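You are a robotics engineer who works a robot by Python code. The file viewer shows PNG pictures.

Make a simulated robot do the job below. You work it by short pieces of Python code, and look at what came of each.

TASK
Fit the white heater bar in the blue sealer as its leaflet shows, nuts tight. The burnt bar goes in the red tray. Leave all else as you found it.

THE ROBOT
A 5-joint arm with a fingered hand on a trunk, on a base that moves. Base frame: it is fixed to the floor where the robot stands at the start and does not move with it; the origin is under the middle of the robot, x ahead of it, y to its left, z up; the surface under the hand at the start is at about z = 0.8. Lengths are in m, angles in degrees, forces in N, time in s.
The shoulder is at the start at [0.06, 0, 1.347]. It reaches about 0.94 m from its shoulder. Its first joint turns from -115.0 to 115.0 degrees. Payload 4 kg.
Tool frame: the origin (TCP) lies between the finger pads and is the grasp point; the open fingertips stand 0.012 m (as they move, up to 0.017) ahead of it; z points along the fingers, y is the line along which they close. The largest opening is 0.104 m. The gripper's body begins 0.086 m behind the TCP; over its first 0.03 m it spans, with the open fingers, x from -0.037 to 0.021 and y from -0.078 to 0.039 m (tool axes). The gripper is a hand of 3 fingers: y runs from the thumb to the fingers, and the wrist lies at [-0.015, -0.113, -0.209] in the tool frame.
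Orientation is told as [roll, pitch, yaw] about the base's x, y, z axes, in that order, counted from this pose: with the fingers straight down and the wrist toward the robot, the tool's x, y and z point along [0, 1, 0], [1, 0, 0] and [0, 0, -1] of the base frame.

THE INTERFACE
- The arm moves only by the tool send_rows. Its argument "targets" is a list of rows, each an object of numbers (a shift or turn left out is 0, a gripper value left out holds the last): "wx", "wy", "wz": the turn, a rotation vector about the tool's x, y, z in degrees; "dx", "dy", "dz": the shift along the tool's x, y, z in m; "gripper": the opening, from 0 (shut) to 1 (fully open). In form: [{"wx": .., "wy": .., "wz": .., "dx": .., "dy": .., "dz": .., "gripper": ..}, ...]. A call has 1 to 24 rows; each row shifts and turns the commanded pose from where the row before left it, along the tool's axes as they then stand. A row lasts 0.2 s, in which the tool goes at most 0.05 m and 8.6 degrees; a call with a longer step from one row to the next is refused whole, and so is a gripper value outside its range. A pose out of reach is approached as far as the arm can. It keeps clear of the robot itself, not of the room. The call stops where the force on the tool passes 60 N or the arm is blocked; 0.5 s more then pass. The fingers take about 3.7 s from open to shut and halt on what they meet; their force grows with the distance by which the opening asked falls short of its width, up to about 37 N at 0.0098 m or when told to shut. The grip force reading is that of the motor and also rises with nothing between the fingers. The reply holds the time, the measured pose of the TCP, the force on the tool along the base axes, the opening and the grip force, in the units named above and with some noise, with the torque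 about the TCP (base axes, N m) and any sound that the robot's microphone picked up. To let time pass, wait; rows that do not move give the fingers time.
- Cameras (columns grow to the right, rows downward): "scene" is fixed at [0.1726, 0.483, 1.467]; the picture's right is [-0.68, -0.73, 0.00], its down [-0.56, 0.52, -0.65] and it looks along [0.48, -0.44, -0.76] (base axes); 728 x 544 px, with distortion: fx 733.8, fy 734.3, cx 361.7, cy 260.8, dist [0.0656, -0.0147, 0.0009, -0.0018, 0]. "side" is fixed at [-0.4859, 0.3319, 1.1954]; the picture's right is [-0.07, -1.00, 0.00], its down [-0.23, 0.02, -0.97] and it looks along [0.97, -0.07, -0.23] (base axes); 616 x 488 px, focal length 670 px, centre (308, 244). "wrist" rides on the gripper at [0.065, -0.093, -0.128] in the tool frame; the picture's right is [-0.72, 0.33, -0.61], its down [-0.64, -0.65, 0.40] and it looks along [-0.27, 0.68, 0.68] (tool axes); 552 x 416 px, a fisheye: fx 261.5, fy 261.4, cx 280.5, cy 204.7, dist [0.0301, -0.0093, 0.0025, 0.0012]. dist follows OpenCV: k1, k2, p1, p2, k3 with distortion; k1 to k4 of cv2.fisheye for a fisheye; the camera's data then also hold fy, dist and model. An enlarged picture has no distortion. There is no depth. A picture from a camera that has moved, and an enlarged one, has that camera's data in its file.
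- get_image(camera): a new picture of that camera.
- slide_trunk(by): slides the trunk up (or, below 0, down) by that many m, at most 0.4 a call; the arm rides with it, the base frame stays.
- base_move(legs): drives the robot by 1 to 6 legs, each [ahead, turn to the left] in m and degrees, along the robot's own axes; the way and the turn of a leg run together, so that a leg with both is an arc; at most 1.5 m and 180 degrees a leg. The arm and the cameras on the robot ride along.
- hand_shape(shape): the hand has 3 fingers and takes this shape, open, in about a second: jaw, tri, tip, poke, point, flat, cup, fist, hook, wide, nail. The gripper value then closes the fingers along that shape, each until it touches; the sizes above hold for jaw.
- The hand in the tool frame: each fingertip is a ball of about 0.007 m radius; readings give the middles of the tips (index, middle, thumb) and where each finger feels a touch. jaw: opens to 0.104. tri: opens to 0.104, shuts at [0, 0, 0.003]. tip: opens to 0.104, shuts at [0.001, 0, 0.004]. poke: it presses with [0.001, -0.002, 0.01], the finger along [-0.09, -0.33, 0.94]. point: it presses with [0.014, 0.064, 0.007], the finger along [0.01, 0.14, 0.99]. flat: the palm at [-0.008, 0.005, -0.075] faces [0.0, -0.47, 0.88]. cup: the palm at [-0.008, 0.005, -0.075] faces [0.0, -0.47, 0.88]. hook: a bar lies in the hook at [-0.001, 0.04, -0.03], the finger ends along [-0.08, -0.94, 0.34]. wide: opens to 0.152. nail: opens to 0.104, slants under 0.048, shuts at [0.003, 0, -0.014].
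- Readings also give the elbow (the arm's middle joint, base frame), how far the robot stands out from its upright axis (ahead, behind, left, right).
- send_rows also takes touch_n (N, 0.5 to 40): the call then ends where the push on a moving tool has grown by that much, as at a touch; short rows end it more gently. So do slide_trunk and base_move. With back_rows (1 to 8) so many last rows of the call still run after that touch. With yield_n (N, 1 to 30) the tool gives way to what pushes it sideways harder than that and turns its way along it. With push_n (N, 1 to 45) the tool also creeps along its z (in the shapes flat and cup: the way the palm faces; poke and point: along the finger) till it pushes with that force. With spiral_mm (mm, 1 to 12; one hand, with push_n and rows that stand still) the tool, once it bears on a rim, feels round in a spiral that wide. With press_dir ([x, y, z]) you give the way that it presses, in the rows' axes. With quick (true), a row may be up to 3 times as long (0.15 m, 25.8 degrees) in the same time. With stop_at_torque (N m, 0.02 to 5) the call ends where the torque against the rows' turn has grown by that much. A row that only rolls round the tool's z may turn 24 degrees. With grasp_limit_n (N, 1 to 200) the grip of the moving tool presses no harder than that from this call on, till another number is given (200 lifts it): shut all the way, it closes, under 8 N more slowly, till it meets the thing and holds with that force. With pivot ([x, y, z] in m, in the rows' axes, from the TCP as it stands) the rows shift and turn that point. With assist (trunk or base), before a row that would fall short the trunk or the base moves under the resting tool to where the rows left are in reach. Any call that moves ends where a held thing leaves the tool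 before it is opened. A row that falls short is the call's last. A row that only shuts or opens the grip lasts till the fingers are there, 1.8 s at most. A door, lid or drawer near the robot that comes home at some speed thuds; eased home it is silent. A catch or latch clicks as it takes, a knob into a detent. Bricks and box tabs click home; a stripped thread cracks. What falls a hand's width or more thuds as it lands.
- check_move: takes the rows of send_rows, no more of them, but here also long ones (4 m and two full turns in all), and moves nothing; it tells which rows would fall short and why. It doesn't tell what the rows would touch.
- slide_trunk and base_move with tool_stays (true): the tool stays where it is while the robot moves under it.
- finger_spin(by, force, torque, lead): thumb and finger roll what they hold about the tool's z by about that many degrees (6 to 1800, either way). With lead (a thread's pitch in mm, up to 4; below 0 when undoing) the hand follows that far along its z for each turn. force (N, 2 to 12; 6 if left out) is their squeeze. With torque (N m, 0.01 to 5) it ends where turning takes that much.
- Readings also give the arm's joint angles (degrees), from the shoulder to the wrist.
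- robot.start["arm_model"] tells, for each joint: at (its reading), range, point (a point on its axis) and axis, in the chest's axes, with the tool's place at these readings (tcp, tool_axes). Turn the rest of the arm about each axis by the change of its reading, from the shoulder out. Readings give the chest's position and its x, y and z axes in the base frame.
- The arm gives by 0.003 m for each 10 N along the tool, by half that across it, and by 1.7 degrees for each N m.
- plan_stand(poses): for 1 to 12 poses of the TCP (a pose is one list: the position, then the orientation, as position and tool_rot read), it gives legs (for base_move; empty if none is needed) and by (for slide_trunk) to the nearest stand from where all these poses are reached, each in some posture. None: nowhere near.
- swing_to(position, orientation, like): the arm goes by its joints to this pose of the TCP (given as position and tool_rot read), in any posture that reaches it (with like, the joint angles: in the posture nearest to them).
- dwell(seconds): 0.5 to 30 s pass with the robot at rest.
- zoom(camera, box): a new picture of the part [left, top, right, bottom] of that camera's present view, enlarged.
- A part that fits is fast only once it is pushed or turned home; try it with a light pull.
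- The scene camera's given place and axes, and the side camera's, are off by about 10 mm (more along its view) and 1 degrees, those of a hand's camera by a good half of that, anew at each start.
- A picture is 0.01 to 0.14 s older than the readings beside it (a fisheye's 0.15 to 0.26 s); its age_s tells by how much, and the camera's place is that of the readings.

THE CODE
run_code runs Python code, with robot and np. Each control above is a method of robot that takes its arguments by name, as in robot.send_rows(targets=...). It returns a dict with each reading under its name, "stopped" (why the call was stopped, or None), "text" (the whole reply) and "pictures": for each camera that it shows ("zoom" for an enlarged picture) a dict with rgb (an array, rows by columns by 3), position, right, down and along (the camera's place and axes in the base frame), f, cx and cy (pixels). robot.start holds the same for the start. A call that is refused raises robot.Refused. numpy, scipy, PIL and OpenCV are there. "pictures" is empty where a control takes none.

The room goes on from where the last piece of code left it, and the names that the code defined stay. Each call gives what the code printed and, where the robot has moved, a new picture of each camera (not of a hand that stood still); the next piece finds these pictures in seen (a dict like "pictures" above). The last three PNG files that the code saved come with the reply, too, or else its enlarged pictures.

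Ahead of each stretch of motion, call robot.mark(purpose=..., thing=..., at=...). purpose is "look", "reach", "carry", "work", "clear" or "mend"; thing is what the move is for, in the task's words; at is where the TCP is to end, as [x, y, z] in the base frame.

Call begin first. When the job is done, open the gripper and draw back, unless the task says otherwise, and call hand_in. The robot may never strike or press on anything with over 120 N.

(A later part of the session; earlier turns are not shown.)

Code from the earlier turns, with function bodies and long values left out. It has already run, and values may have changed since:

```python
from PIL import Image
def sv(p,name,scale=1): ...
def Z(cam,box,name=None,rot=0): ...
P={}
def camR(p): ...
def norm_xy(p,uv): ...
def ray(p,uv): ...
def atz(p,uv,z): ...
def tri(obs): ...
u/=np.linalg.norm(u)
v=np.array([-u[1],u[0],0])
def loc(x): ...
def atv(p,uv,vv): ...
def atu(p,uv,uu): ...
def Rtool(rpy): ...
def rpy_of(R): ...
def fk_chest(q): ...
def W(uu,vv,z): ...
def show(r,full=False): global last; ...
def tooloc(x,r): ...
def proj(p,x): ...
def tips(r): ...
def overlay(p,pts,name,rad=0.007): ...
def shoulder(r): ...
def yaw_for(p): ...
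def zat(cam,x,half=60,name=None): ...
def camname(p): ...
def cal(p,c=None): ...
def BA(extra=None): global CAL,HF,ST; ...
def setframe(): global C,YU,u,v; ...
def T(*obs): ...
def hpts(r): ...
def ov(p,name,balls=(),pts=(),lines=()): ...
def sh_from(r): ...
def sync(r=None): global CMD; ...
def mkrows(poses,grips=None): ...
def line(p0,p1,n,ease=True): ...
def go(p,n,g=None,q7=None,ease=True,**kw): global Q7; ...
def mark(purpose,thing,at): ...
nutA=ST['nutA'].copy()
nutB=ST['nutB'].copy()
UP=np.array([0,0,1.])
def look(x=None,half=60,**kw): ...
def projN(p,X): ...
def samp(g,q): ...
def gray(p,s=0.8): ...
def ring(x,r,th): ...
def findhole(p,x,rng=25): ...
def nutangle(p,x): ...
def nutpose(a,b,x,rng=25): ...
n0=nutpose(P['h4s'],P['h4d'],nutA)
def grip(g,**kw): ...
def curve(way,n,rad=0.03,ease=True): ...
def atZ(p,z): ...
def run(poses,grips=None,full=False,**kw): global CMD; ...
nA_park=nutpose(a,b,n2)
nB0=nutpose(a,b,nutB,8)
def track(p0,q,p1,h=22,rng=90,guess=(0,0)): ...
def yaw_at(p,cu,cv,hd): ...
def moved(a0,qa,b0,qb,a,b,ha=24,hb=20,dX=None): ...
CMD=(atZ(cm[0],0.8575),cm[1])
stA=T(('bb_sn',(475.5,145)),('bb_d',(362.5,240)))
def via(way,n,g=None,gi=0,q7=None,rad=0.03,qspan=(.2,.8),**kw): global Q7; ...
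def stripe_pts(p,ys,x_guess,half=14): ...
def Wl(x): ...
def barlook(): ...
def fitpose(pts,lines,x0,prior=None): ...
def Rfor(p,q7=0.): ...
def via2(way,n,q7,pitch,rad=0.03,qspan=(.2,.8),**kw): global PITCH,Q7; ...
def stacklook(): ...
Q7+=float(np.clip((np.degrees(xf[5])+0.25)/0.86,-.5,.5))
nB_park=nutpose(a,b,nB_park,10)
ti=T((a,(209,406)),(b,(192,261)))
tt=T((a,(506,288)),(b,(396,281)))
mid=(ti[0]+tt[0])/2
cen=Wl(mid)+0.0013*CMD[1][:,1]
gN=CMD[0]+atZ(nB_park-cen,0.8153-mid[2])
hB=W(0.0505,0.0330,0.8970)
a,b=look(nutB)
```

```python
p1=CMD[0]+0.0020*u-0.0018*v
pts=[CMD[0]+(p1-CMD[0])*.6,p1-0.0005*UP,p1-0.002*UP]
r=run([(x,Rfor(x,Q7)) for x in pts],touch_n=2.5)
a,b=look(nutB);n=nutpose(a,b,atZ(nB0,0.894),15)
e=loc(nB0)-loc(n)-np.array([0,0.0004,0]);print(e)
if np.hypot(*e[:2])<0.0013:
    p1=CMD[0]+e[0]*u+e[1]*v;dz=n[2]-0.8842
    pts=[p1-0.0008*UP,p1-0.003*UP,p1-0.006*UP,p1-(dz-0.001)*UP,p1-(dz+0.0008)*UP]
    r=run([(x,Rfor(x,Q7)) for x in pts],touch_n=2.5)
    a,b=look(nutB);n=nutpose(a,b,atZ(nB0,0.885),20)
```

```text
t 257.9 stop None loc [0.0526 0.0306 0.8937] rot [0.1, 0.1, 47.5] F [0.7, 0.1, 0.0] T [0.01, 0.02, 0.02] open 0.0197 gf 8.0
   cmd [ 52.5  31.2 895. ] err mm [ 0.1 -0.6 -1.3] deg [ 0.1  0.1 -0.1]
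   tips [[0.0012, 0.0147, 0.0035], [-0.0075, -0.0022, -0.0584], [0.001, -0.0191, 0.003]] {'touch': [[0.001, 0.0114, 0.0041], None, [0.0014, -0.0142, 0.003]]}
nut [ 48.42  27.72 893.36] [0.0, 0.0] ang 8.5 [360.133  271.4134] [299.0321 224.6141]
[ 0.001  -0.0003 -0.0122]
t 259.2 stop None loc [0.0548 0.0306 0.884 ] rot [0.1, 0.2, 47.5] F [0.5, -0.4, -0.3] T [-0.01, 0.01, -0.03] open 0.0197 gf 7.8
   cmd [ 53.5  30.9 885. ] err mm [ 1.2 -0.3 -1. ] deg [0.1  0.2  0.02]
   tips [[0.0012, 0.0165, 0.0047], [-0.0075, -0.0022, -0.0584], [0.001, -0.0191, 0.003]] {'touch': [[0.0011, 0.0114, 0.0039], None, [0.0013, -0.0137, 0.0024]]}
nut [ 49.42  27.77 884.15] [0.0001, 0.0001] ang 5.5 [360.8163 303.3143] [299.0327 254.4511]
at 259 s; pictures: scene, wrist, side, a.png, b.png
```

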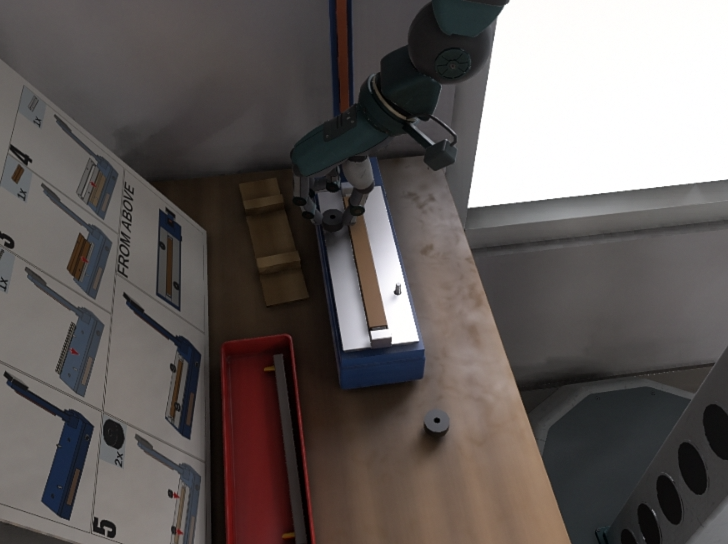

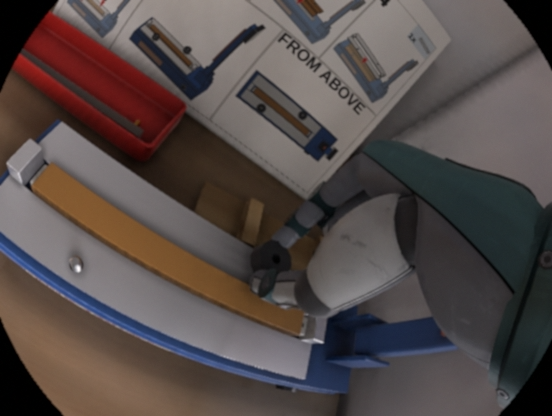

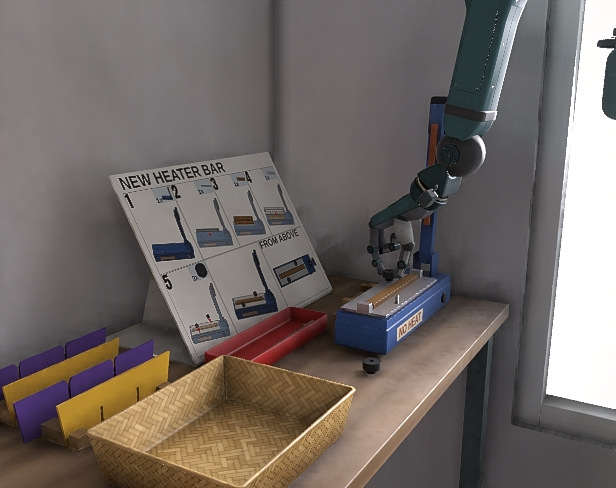

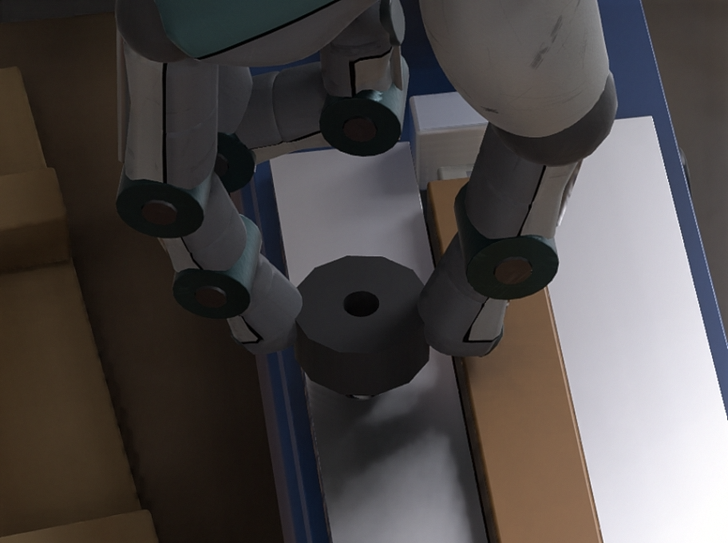

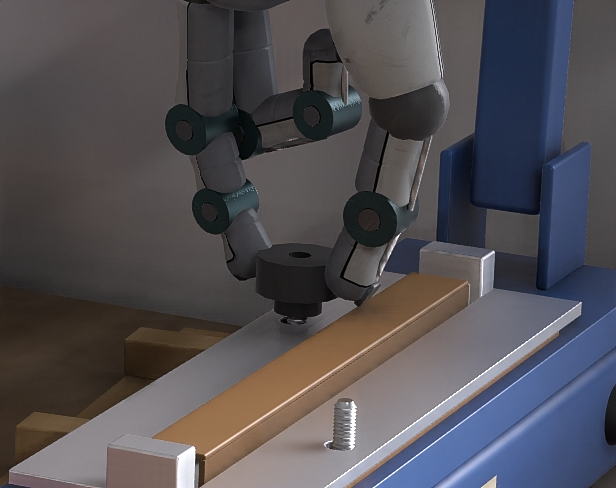

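```python
mark('work','far nut',W(0.052,0.030,0.8826))
r=go(CMD[0]-0.0009*UP-0.0005*u-0.0004*v,1)
r=show(robot.finger_spin(by=105,force=6,torque=0.04),True)
a,b=look(nutB);n=nutpose(a,b,n,10)
```

```text
t 259.8 stop None loc [0.0527 0.0303 0.8841] rot [0.1, 0.1, 47.5] F [0.1, -0.5, 1.8] T [0.0, -0.01, -0.01] open 0.0186 gf 7.9
   cmd [ 53.   30.5 884.1] err mm [-0.4 -0.2 -0. ] deg [ 0.1   0.1  -0.03]
   tips [[0.0001, 0.0166, 0.0037], [-0.0075, -0.0022, -0.0584], [0.0002, -0.0184, 0.0027]] {'touch': [[0.0, 0.012, 0.004], None, [0.0, -0.0132, 0.0034]]}
time_s: 266.7
position: [0.6211, 0.1137, 0.8843]
tool_rot: [0.1, 0.1, 47.5]
contact_force: [0.2, -0.3, -0.2]
torque: [0.0, -0.01, -0.02]
opening: 0.0281
grasp_force: 0.0
shape: tip
fingertips: [[0.0059, 0.0207, 0.0043], [-0.0076, -0.0032, -0.0512], [-0.0058, -0.0215, 0.003]]
joint angles: [-80.7, 68.8, 0.0, 100.9, 0.0, -26.6, 0.0]
elbow: [0.4892, -0.0565, 1.4337]
trunk travel left (down, up): [-0.86, 0.13]
robot x, y, heading: [0.2155, -0.2653, -33.4]
stands out: [0.286, 0.286, 0.586, 0.326]
chest position: [0.2145, -0.2654, 1.3479]
chest axes: [[0.8366, -0.5478, 0.0], [0.5478, 0.8366, -0.0003], [0.0001, 0.0002, 1.0]]
fingers rolled: 102.0
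strokes: 3
nut [ 49.45  27.75 883.77] [0.0, 0.0] ang 17.0 [360.808  304.8582] [299.2373 255.6095]
at 267 s; pictures: scene, wrist, side, a.png, b.png
```

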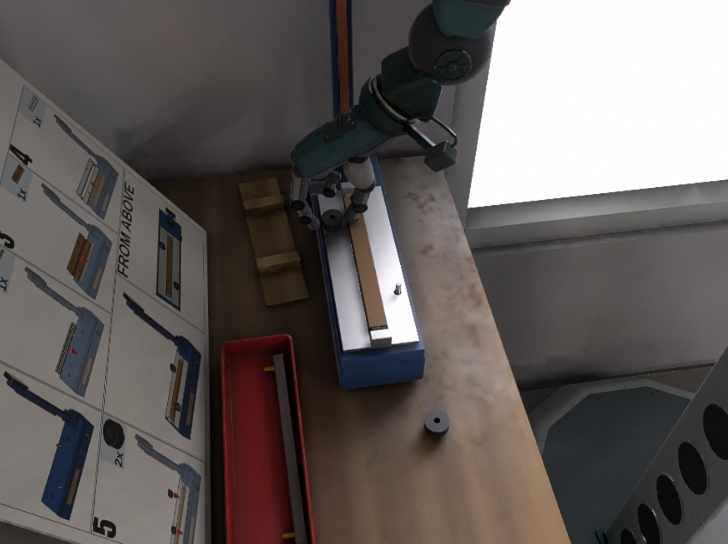

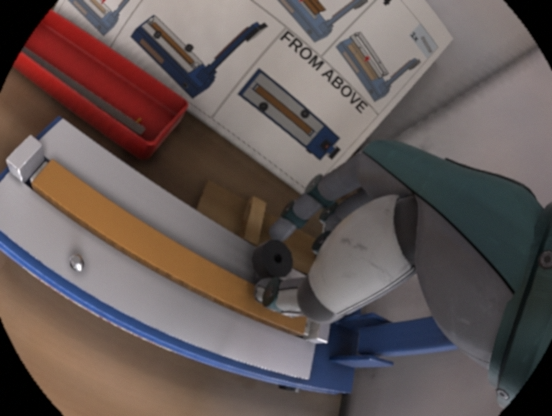

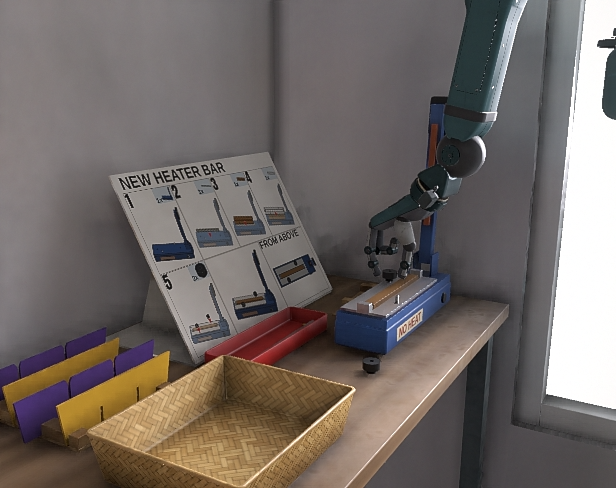

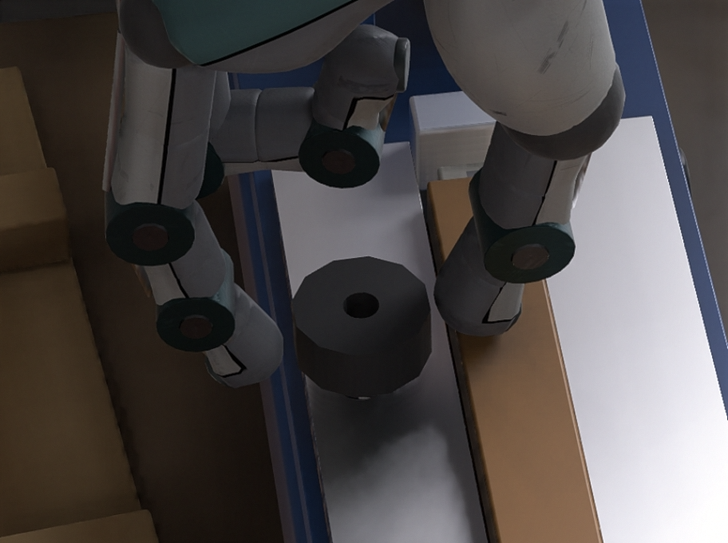

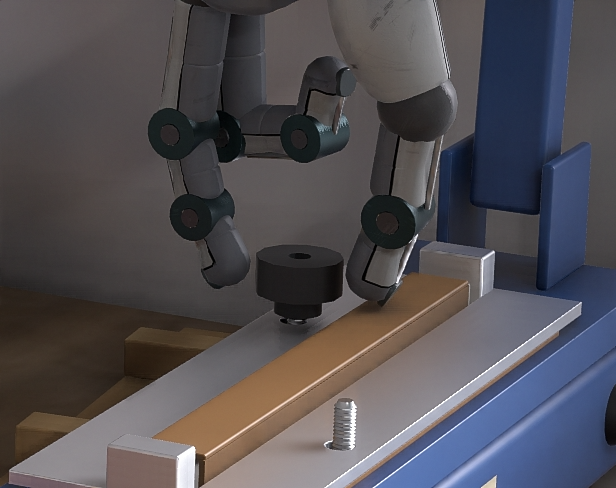

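```python
r=go(CMD[0]-0.0014*UP-0.0004*u-0.0003*v,2,touch_n=3)
r=show(robot.finger_spin(by=420,force=7));print(r['fingers rolled'],r['strokes'])
a,b=look(nutB);n=nutpose(a,b,n,12)
```

```text
t 267.4 stop None loc [0.0529 0.0298 0.8833] rot [0.1, 0.1, 47.5] F [-0.2, 0.6, 0.7] T [-0.04, 0.03, -0.02] open 0.0297 gf 0.1
   cmd [ 52.6  30.2 882.7] err mm [ 0.2 -0.4  0.6] deg [ 0.1   0.1  -0.07]
   tips [[0.0002, 0.0219, 0.0042], [-0.008, -0.0038, -0.0477], [0.0006, -0.0236, 0.003]] {'touch': [None, None, [0.0041, -0.0258, 0.0117]]}
t 293.9 stop None loc [0.0526 0.0296 0.8832] rot [0.1, 0.2, 47.5] F [0.1, -0.4, 1.0] T [-0.01, 0.02, 0.0] open 0.0302 gf 0.0
403.0 12
nut [ 49.39  27.77 882.06] [0.0, 0.0] ang 26.0 [361.148  311.5478] [298.8028 261.3834]
at 294 s; pictures: scene, wrist, side, a.png, b.png
```

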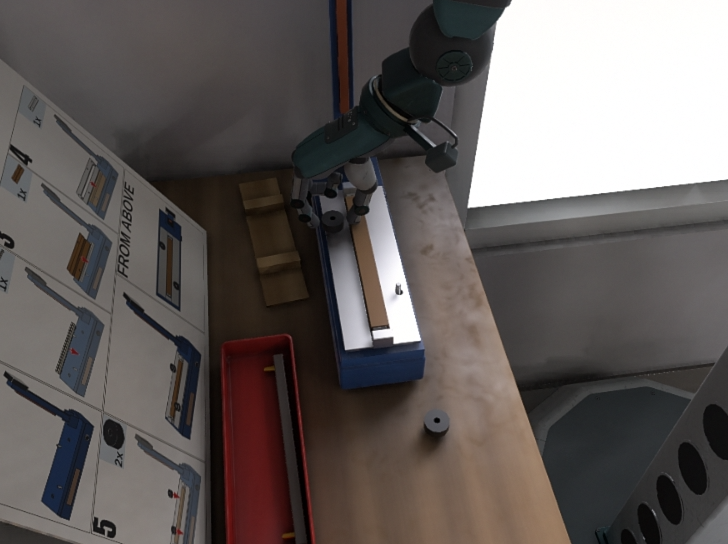

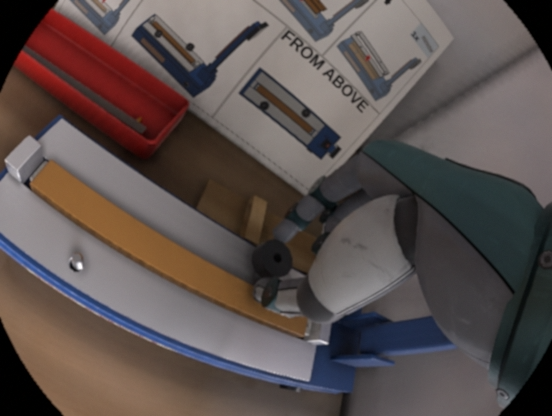

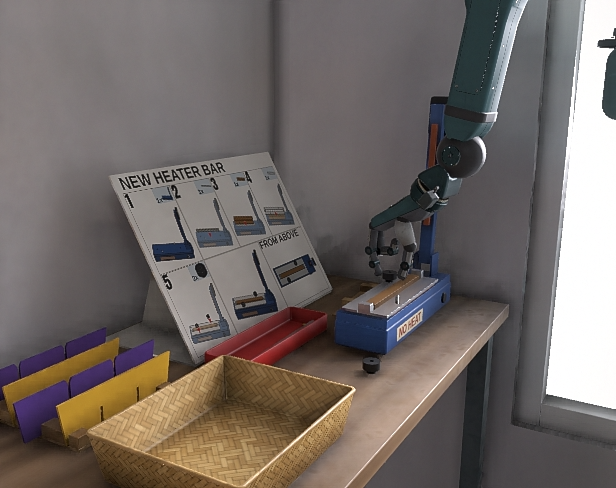

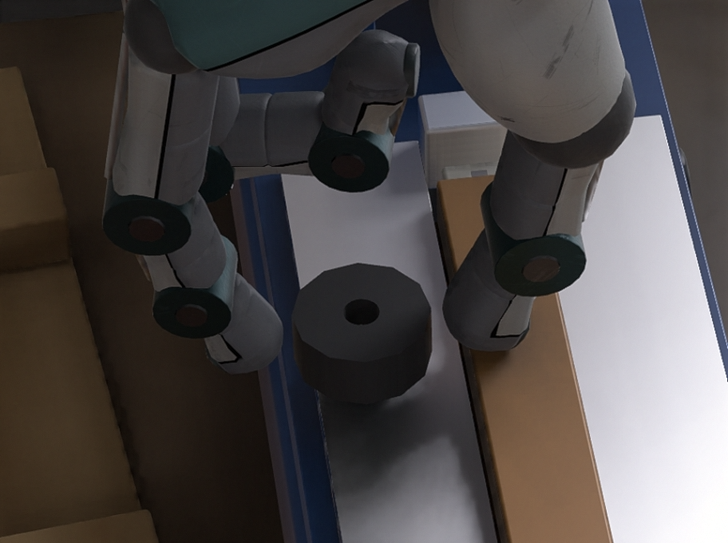

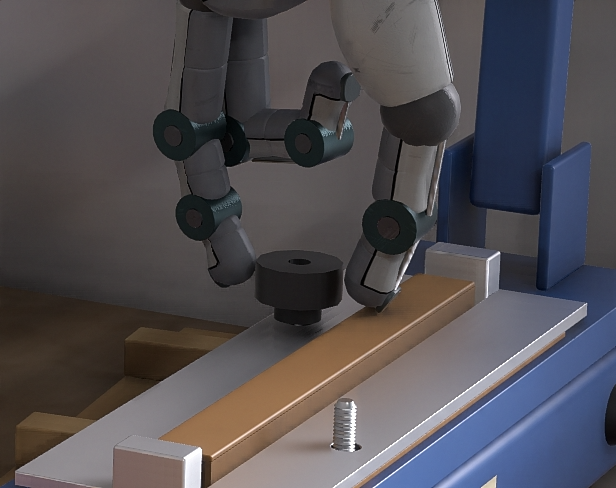

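```python
r=show(robot.finger_spin(by=330,force=9),True)
a,b=look(nutB);n=nutpose(a,b,n,12)
```

```text
time_s: 308.9
position: [0.6205, 0.113, 0.883]
tool_rot: [0.1, 0.1, 47.5]
contact_force: [1.1, 0.5, 1.0]
mean force: [0.14, -0.15, 2.21]
torque: [0.01, -0.01, 0.0]
opening: 0.03
grasp_force: 0.1
shape: tip
fingertips: [[0.0003, 0.0205, 0.0033], [-0.0099, -0.0031, -0.0505], [0.0017, -0.0212, 0.0028]]
touch: [-, -, [0.005, -0.0246, 0.0119]]
joint angles: [-80.7, 69.0, 0.0, 100.8, 0.0, -26.7, 0.0]
elbow: [0.4875, -0.0555, 1.435]
trunk travel left (down, up): [-0.86, 0.13]
robot x, y, heading: [0.2155, -0.2653, -33.4]
stands out: [0.286, 0.286, 0.586, 0.326]
chest position: [0.2144, -0.2654, 1.3479]
chest axes: [[0.8366, -0.5478, 0.0], [0.5478, 0.8366, -0.0002], [0.0001, 0.0002, 1.0]]
fingers rolled: 219.0
strokes: 6
stopped: it turns too hard, or the strokes slip, at about 0.14 N m
nut [ 49.42  27.78 881.13] [0.0, 0.0] ang 15.5 [361.2102 315.0957] [298.7416 264.4137]
at 309 s; pictures: scene, wrist, side, a.png, b.png
```

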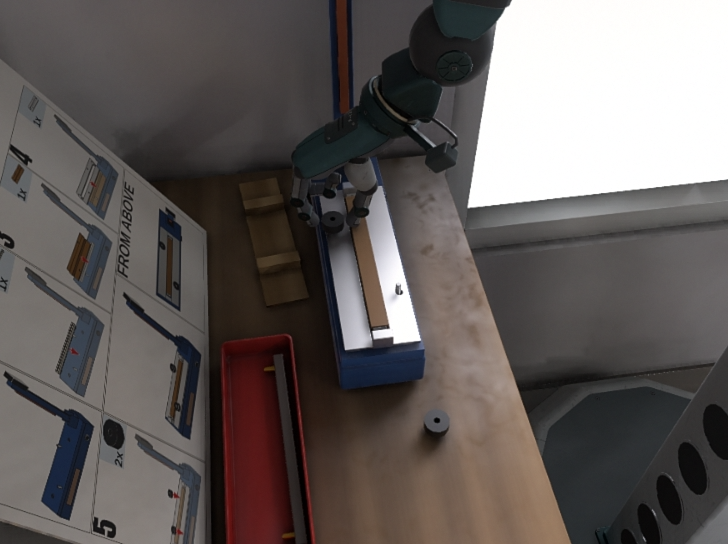

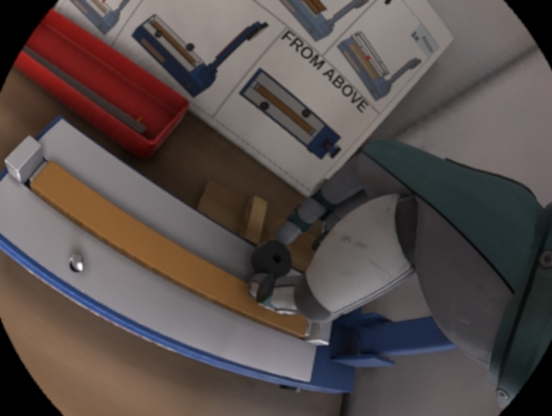

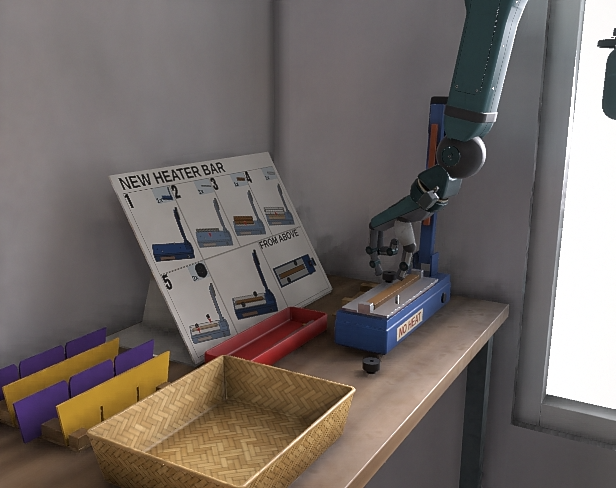

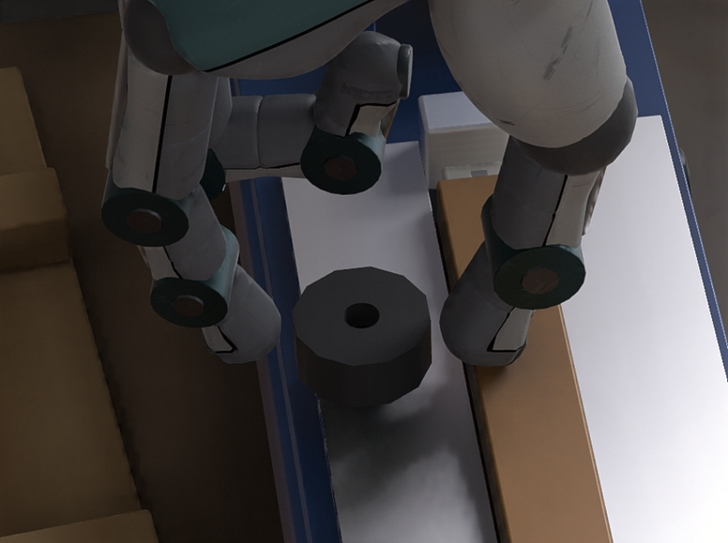

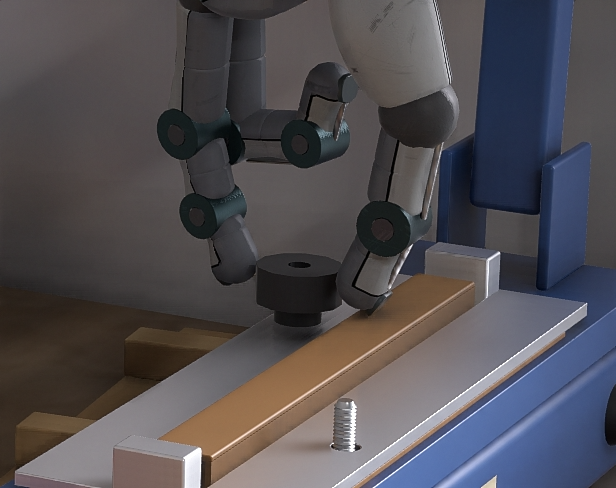

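```python
r=show(robot.finger_spin(by=40,force=12),True)
a,b=look(nutB);n=nutpose(a,b,n,12)
```

```text
time_s: 318.2
position: [0.6206, 0.113, 0.8831]
tool_rot: [0.1, 0.1, 47.5]
contact_force: [-1.2, 0.3, 0.5]
mean force: [0.24, -0.07, 1.08]
torque: [-0.02, 0.03, -0.01]
opening: 0.0308
grasp_force: 0.0
shape: tip
fingertips: [[0.0045, 0.0198, 0.0039], [-0.0081, -0.0029, -0.0519], [-0.0047, -0.0211, 0.0014]]
touch: [-, -, [-0.0019, -0.0247, 0.0111]]
joint angles: [-80.7, 69.0, 0.0, 100.8, 0.0, -26.7, 0.0]
elbow: [0.4875, -0.0555, 1.435]
trunk travel left (down, up): [-0.86, 0.13]
robot x, y, heading: [0.2155, -0.2653, -33.4]
stands out: [0.286, 0.286, 0.587, 0.326]
chest position: [0.2144, -0.2654, 1.3479]
chest axes: [[0.8366, -0.5478, 0.0001], [0.5478, 0.8366, -0.0002], [0.0001, 0.0002, 1.0]]
fingers rolled: 39.0
strokes: 3
nut [ 49.45  27.8  881.05] [0.0, 0.0] ang 16.5 [361.0605 315.3174] [298.7395 264.6199]
at 318 s; pictures: scene, wrist, side, a.png, b.png
```

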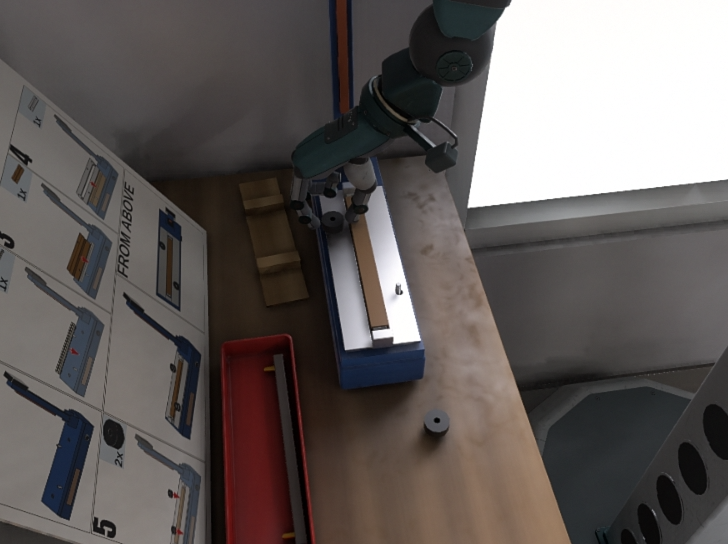

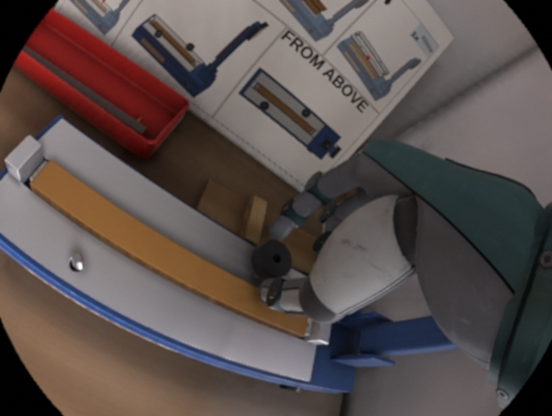

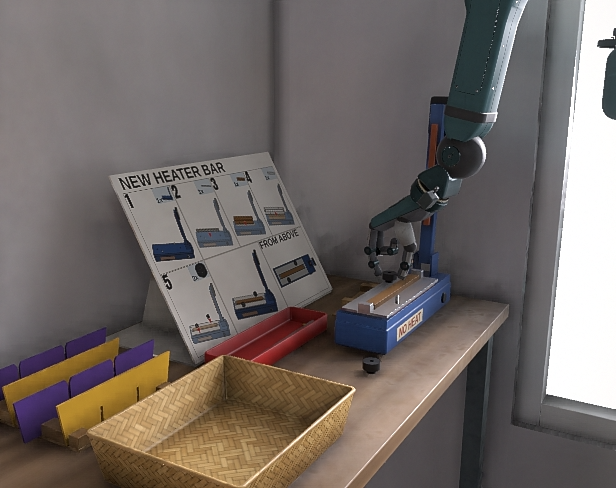

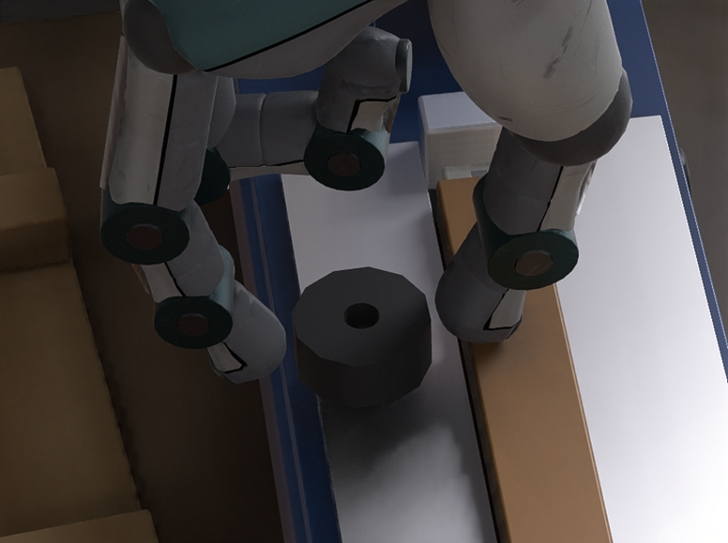

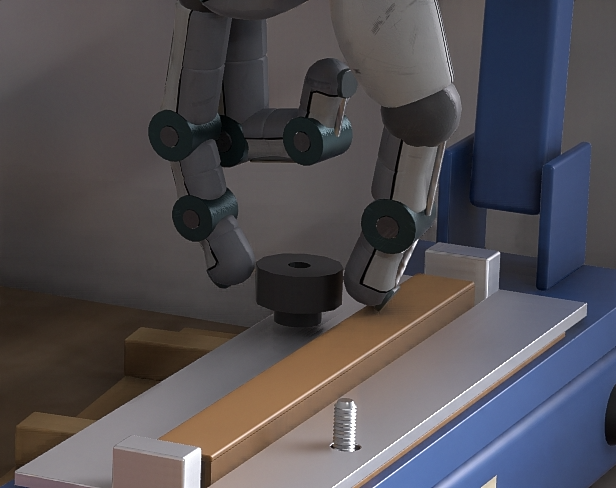

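```python
import io,contextlib
def nutavg(x,ref,k=6):
    o=[]
    for i in range(k):
        a=zat('scene',ref,60);b=zat('side',ref,52)
        qa=findhole(a,x,6);qb=findhole(b,x,6);X,e=tri([(cal(a),qa),(cal(b),qb)]);o.append(np.r_[loc(X)*1000,qa,qb])
    o=np.array(o);print(o.mean(0),o.std(0),'ang',nutangle(a,atz(cal(a),qa,X[2])));return a,b
a,b=nutavg(n,nutB)
im=b['rgb'][235:345,235:365].astype(float);Image.fromarray(np.clip(im*2.2,0,255).astype('uint8')).resize((910,770),Image.LANCZOS).save('a.png')
```

```text
[ 49.4402  27.7952 881.0593 361.0734 315.318  298.7225 264.6135] [0.0081 0.0055 0.0052 0.0253 0.0004 0.0368 0.0145] ang 17.0
at 318 s; pictures: a.png
```

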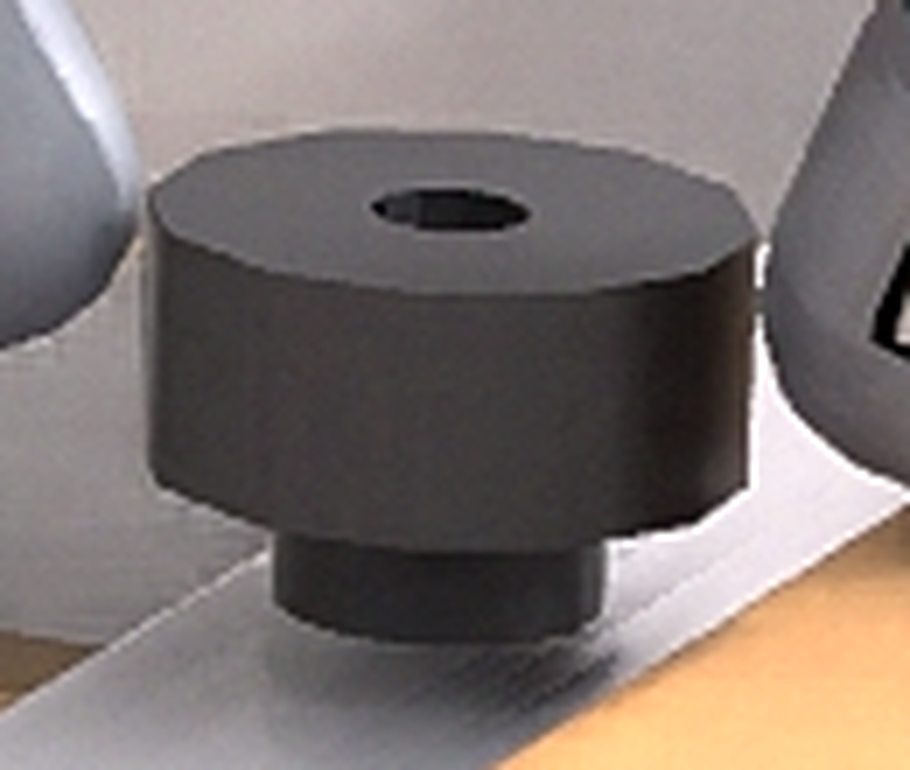

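```python
r=show(robot.finger_spin(by=50,force=12),True)
a,b=look(nutB);n=nutpose(a,b,n,12);_=nutavg(n,nutB,3)
```

```text
time_s: 329.3
position: [0.6205, 0.113, 0.8833]
tool_rot: [0.1, 0.1, 47.5]
contact_force: [-1.1, 0.2, 2.0]
mean force: [0.29, -0.74, 1.45]
torque: [-0.05, 0.01, 0.02]
opening: 0.0291
grasp_force: 0.1
shape: tip
fingertips: [[0.0069, 0.0213, 0.0038], [-0.008, -0.0027, -0.0512], [-0.0062, -0.0204, 0.0032]]
touch: [-, -, [-0.0045, -0.0241, 0.0116]]
joint angles: [-80.7, 69.0, 0.0, 100.8, 0.0, -26.7, 0.0]
elbow: [0.4875, -0.0555, 1.435]
trunk travel left (down, up): [-0.86, 0.13]
robot x, y, heading: [0.2155, -0.2653, -33.4]
stands out: [0.286, 0.286, 0.587, 0.326]
chest position: [0.2143, -0.2654, 1.3479]
chest axes: [[0.8366, -0.5478, 0.0001], [0.5478, 0.8366, -0.0002], [0.0, 0.0002, 1.0]]
fingers rolled: 50.0
strokes: 4
nut [ 49.39  27.78 881.03] [0.0, 0.0] ang 22.0 [361.1384 315.6628] [298.7431 264.7338]
[ 49.4095  27.7837 881.0275 361.1292 315.5925 298.7419 264.7333] [0.009  0.0065 0.0048 0.0519 0.0133 0.0018 0.    ] ang 22.0
at 329 s; pictures: scene, wrist, side, a.png, b.png
```

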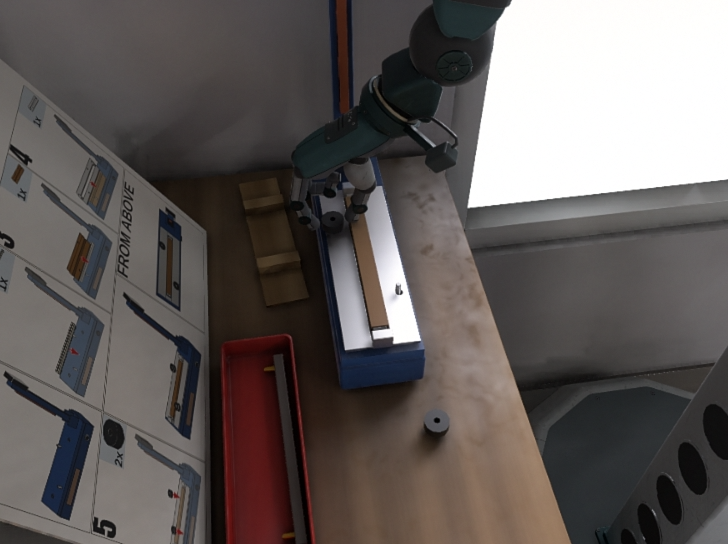

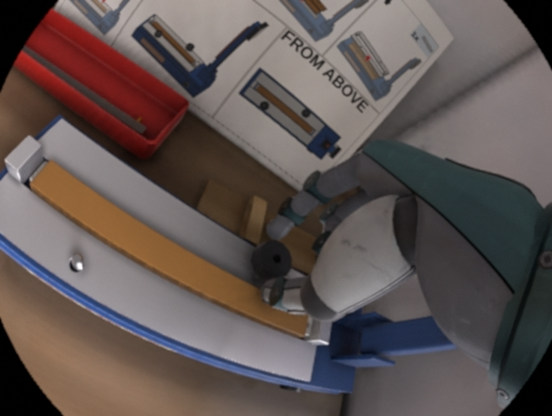

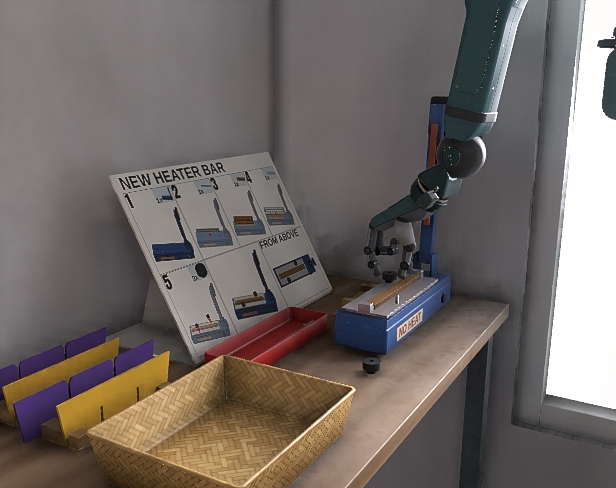

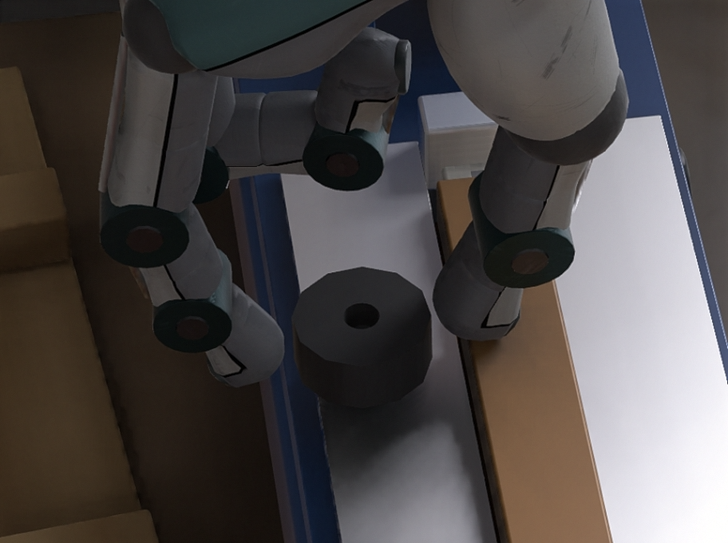

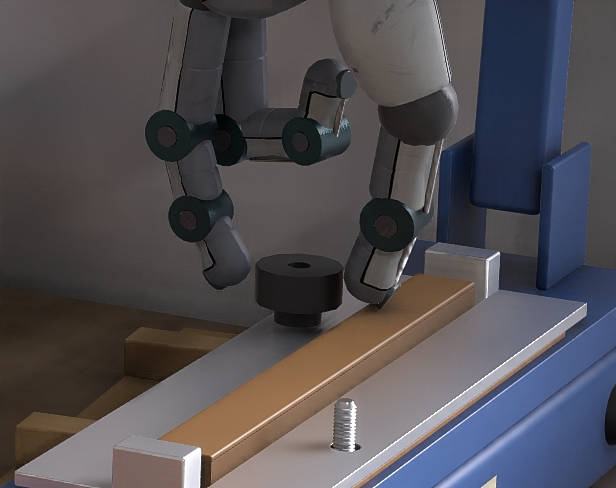

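```python
gN=W(-0.1750,-0.0452,0.8180)
mark('reach','near nut',gN)
r=via([atZ(CMD[0],0.906),atZ(gN,0.906),gN+0.015*UP],16,g=0.35,gi=1,rad=[0.008,0.025])
a,b=look(nA_park+0.01*UP);nA_park=nutpose(a,b,nA_park,10)
```

```text
t 333.0 stop None loc [-0.1757 -0.0452  0.8325] rot [0.1, 0.1, 73.4] F [-0.1, -0.2, 0.4] T [-0.01, -0.01, 0.01] open 0.0375 gf 0.0
   cmd [-175.   -45.2  833. ] err mm [-0.7 -0.  -0.5] deg [ 0.1  0.1 -0.2]
   tips [[-0.0001, 0.0248, 0.0039], [-0.0086, -0.0031, -0.0469], [0.0002, -0.0269, 0.0029]] {}
nut [-177.31  -44.08  818.28] [0.0001, 0.0001] ang 0.5 [356.9733 367.3232] [293.3892 308.6402]
at 333 s; pictures: scene, wrist, side, a.png, b.png
```

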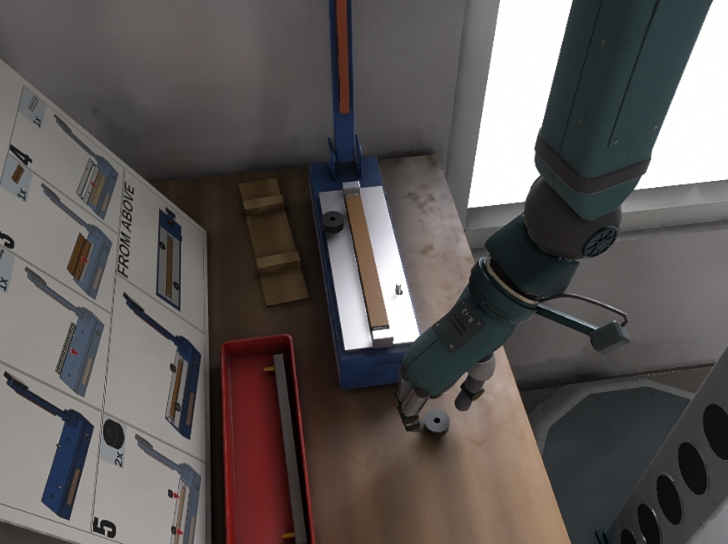

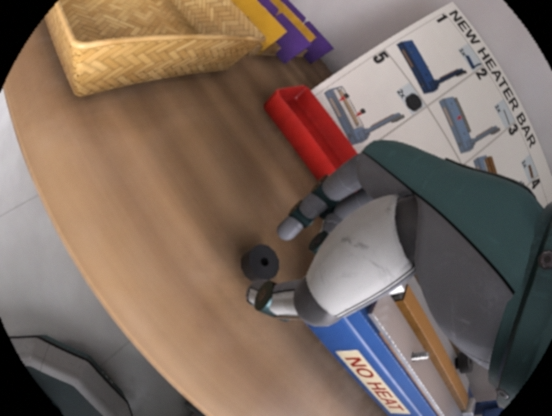

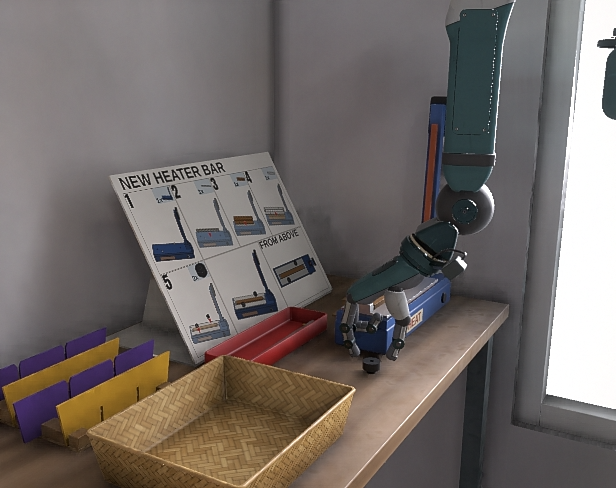

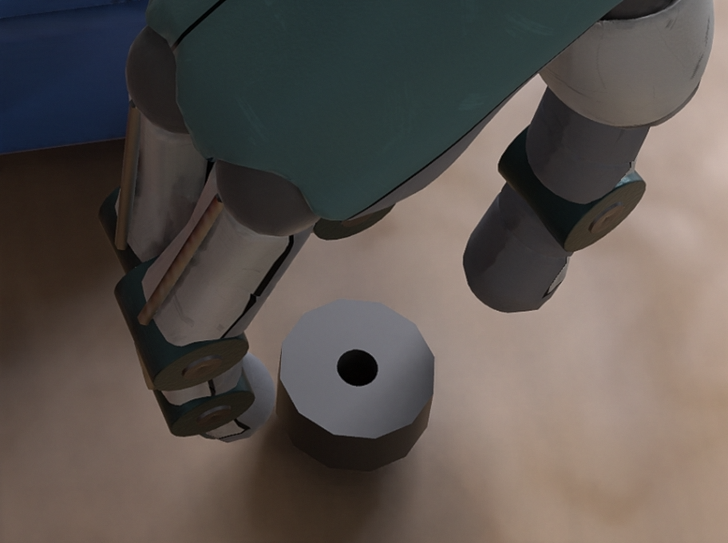

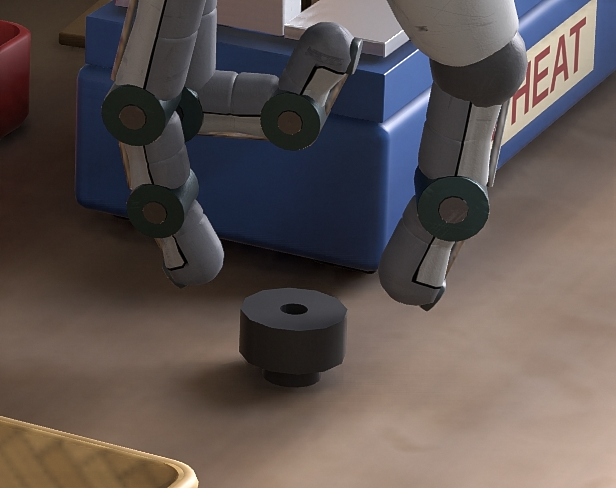

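```python
ti=T((a,(229,396)),(b,(194,257)));tt=T((a,(510,266)),(b,(409,276)));mid=(ti[0]+tt[0])/2;print(ti,tt,mid)
cen=Wl(mid)-0.0004*CMD[1][:,1]
gN=CMD[0]+atZ(nA_park-cen,0.8146-mid[2]);print(loc(gN))
r=go(gN,5,g=0.31)
r=grip(0.0,grasp_limit_n=8)
a,b=look(nA_park+0.01*UP);n=nutpose(a,b,nA_park,20);sv(b,'c.png')
inN=CMD[1].T@(n-CMD[0]);print(inN)
if r['opening']>0.017 and r['grasp_force']>6:
    hA=atZ(Wl(stA[0]),0.898);hA=hA-Rfor(hA,0)@inN;print(loc(hA))
    mark('carry','near nut',atZ(hA,0.883))
    r=via([atZ(CMD[0],0.907),atZ(hA,0.907),hA],13,rad=[0.022,0.008])
    a,b=look(nutA);n=nutpose(a,b,atZ(n0,0.898),20)
```

```text
(array([-0.1847, -0.0211,  0.8291]), [0.0001, 0.0001]) (array([-0.1693, -0.07  ,  0.8293]), [0.0003, 0.0003]) [-0.177  -0.0456  0.8292]
[-0.1754 -0.0433  0.8184]
t 334.1 stop None loc [-0.1759 -0.0417  0.8176] rot [0.1, 0.1, 73.4] F [-0.4, -0.9, 0.6] T [0.0, 0.01, 0.01] open 0.0318 gf 0.1
   cmd [-175.4  -43.3  818.4] err mm [-0.5  1.6 -0.8] deg [ 0.1   0.1  -0.18]
   tips [[0.0003, 0.0231, 0.0037], [-0.0086, -0.0031, -0.0469], [-0.0005, -0.0241, 0.0027]] {}
t 335.4 stop None loc [-0.1759 -0.0419  0.8176] rot [0.1, 0.1, 73.4] F [-0.7, -0.5, -0.1] T [0.03, -0.04, -0.03] open 0.0198 gf 7.9
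   cmd [-175.4  -43.3  818.4] err mm [-0.4  1.4 -0.8] deg [ 0.1   0.1  -0.18]
   tips [[0.0002, 0.0163, 0.0044], [-0.0094, -0.0035, -0.0513], [-0.0003, -0.0184, 0.0025]] {'mean force': [-0.13, 0.1, -0.01], 'touch': [[-0.0003, 0.0115, 0.0039], None, [0.0, -0.0134, 0.003]]}
nut [-177.93  -43.07  818.57] [0.0001, 0.0001] ang 2.5 [351.8686 370.622 ] [288.3745 307.5607]
[ 0.0023  0.001  -0.0002]
[-0.0474 -0.0287  0.8978]
t 338.5 stop None loc [-0.0487 -0.0303  0.8961] rot [0.1, 0.0, 58.2] F [-0.6, -0.6, 0.0] T [-0.02, -0.01, -0.02] open 0.0179 gf 7.8
   cmd [-47.4 -28.7 897.8] err mm [-1.3 -1.6 -1.7] deg [ 0.1  0.  -0.2]
   tips [[0.0002, 0.0163, 0.0044], [-0.0092, -0.0028, -0.0593], [0.0008, -0.0181, 0.0031]] {'touch': [[0.001, 0.0109, 0.0048], None, [0.0012, -0.0132, 0.0033]]}
nut [-51.74 -30.71 896.27] [0.0, 0.0] ang 15.5 [384.6351 271.2501] [308.0496 216.7598]
at 339 s; pictures: scene, wrist, side, c.png, a.png, b.png
```

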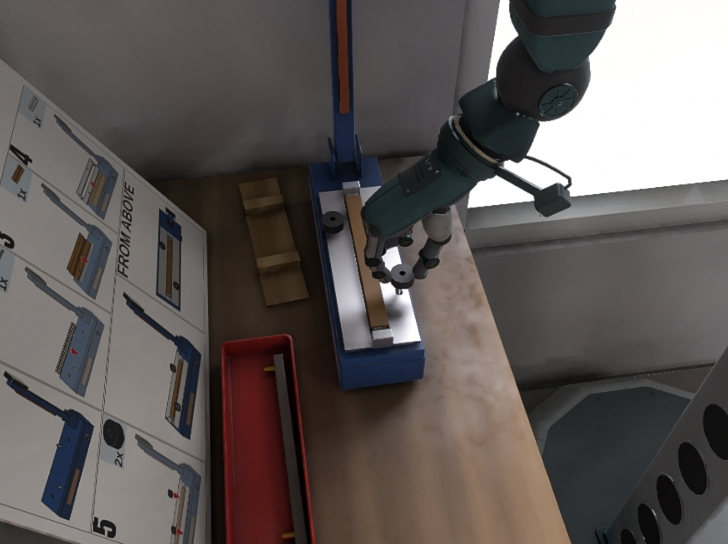

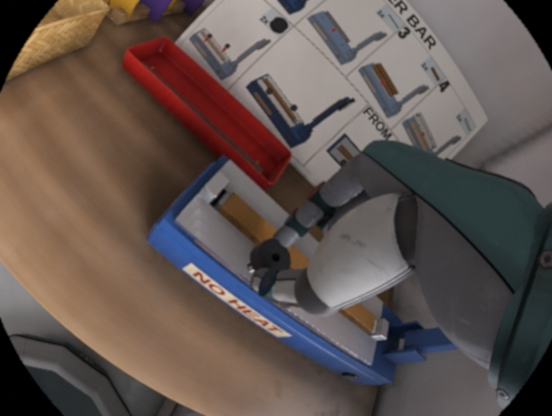

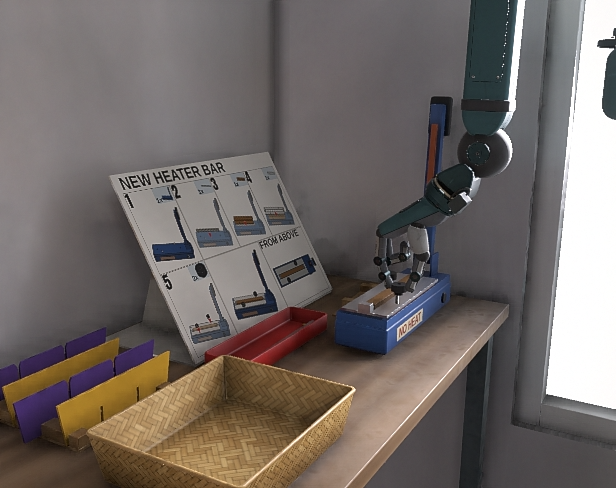

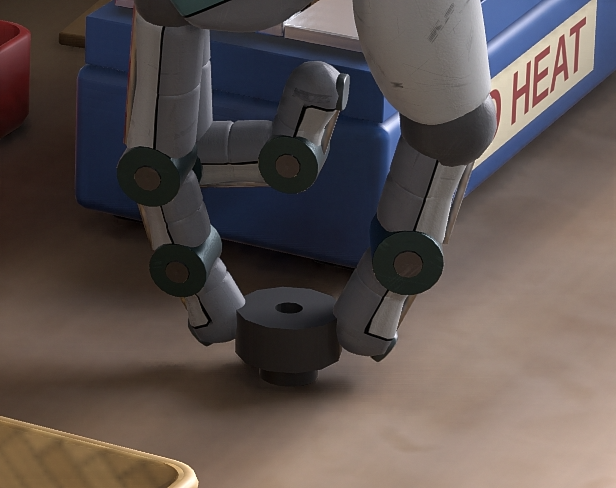

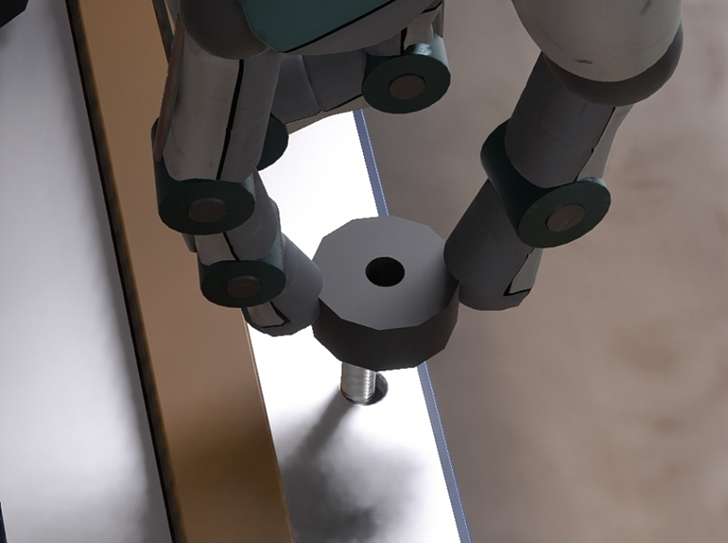

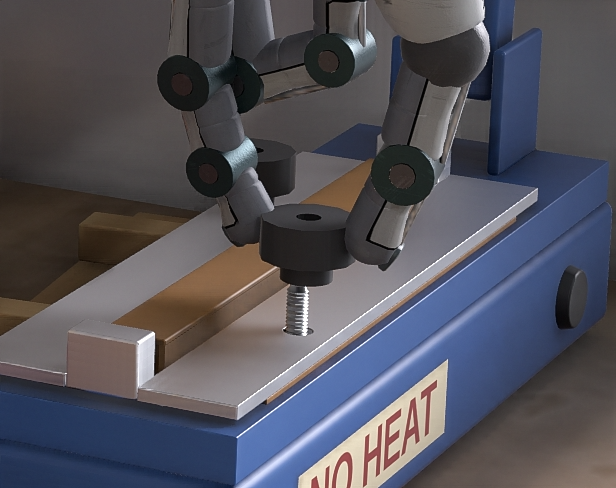

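```python
e=loc(n0)-loc(n);p1=CMD[0]+e[0]*u+e[1]*v
pts=[CMD[0]+(p1-CMD[0])*.6,p1-0.0005*UP,p1-0.002*UP]
r=run([(x,Rfor(x,Q7)) for x in pts],touch_n=2.5)
a,b=look(nutA);n=nutpose(a,b,atZ(n0,0.894),15)
e=loc(n0)-loc(n);print(e)
if np.hypot(*e[:2])<0.0016:
    p1=CMD[0]+e[0]*u+e[1]*v;dz=n[2]-0.8842
    pts=[p1-0.0008*UP,p1-0.003*UP,p1-0.006*UP,p1-(dz-0.001)*UP,p1-(dz+0.0014)*UP]
    r=run([(x,Rfor(x,Q7)) for x in pts],touch_n=3.5)
    a,b=look(nutA);n=nutpose(a,b,atZ(n0,0.885),20)
```

```text
t 339.6 stop None loc [-0.046  -0.0255  0.8955] rot [-0.1, 0.0, 58.1] F [-0.4, 0.5, -0.5] T [-0.04, 0.0, -0.01] open 0.0179 gf 7.9
   cmd [-45.2 -25.6 895.8] err mm [-0.8  0.1 -0.3] deg [-0.1   0.   -0.02]
   tips [[0.0002, 0.0163, 0.0044], [-0.0092, -0.0028, -0.0593], [0.0008, -0.0181, 0.0031]] {'touch': [[0.001, 0.012, 0.0046], None, [0.0015, -0.0128, 0.0026]]}
nut [-49.07 -27.28 895.15] [0.0001, 0.0001] ang 14.5 [361.0037 266.1582] [299.8853 216.2037]
[-0.0005 -0.0004 -0.014 ]
t 341.1 stop None loc [-0.0449 -0.0257  0.8837] rot [0.0, 0.0, 58.3] F [0.3, -1.5, 3.1] T [0.01, -0.01, -0.02] open 0.0178 gf 8.4
   cmd [-45.6 -26.  883.5] err mm [0.7 0.3 0.2] deg [0.   0.   0.12]
   tips [[0.0002, 0.0163, 0.0044], [-0.0092, -0.0028, -0.0593], [0.0008, -0.0181, 0.0031]] {'touch': [[0.0011, 0.0122, 0.0035], None, [0.0011, -0.0124, 0.0033]]}
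nut [-49.47 -27.7  884.08] [0.0001, 0.0001] ang 14.5 [361.8622 309.2777] [298.7923 257.1708]
at 341 s; pictures: scene, wrist, side, a.png, b.png
```

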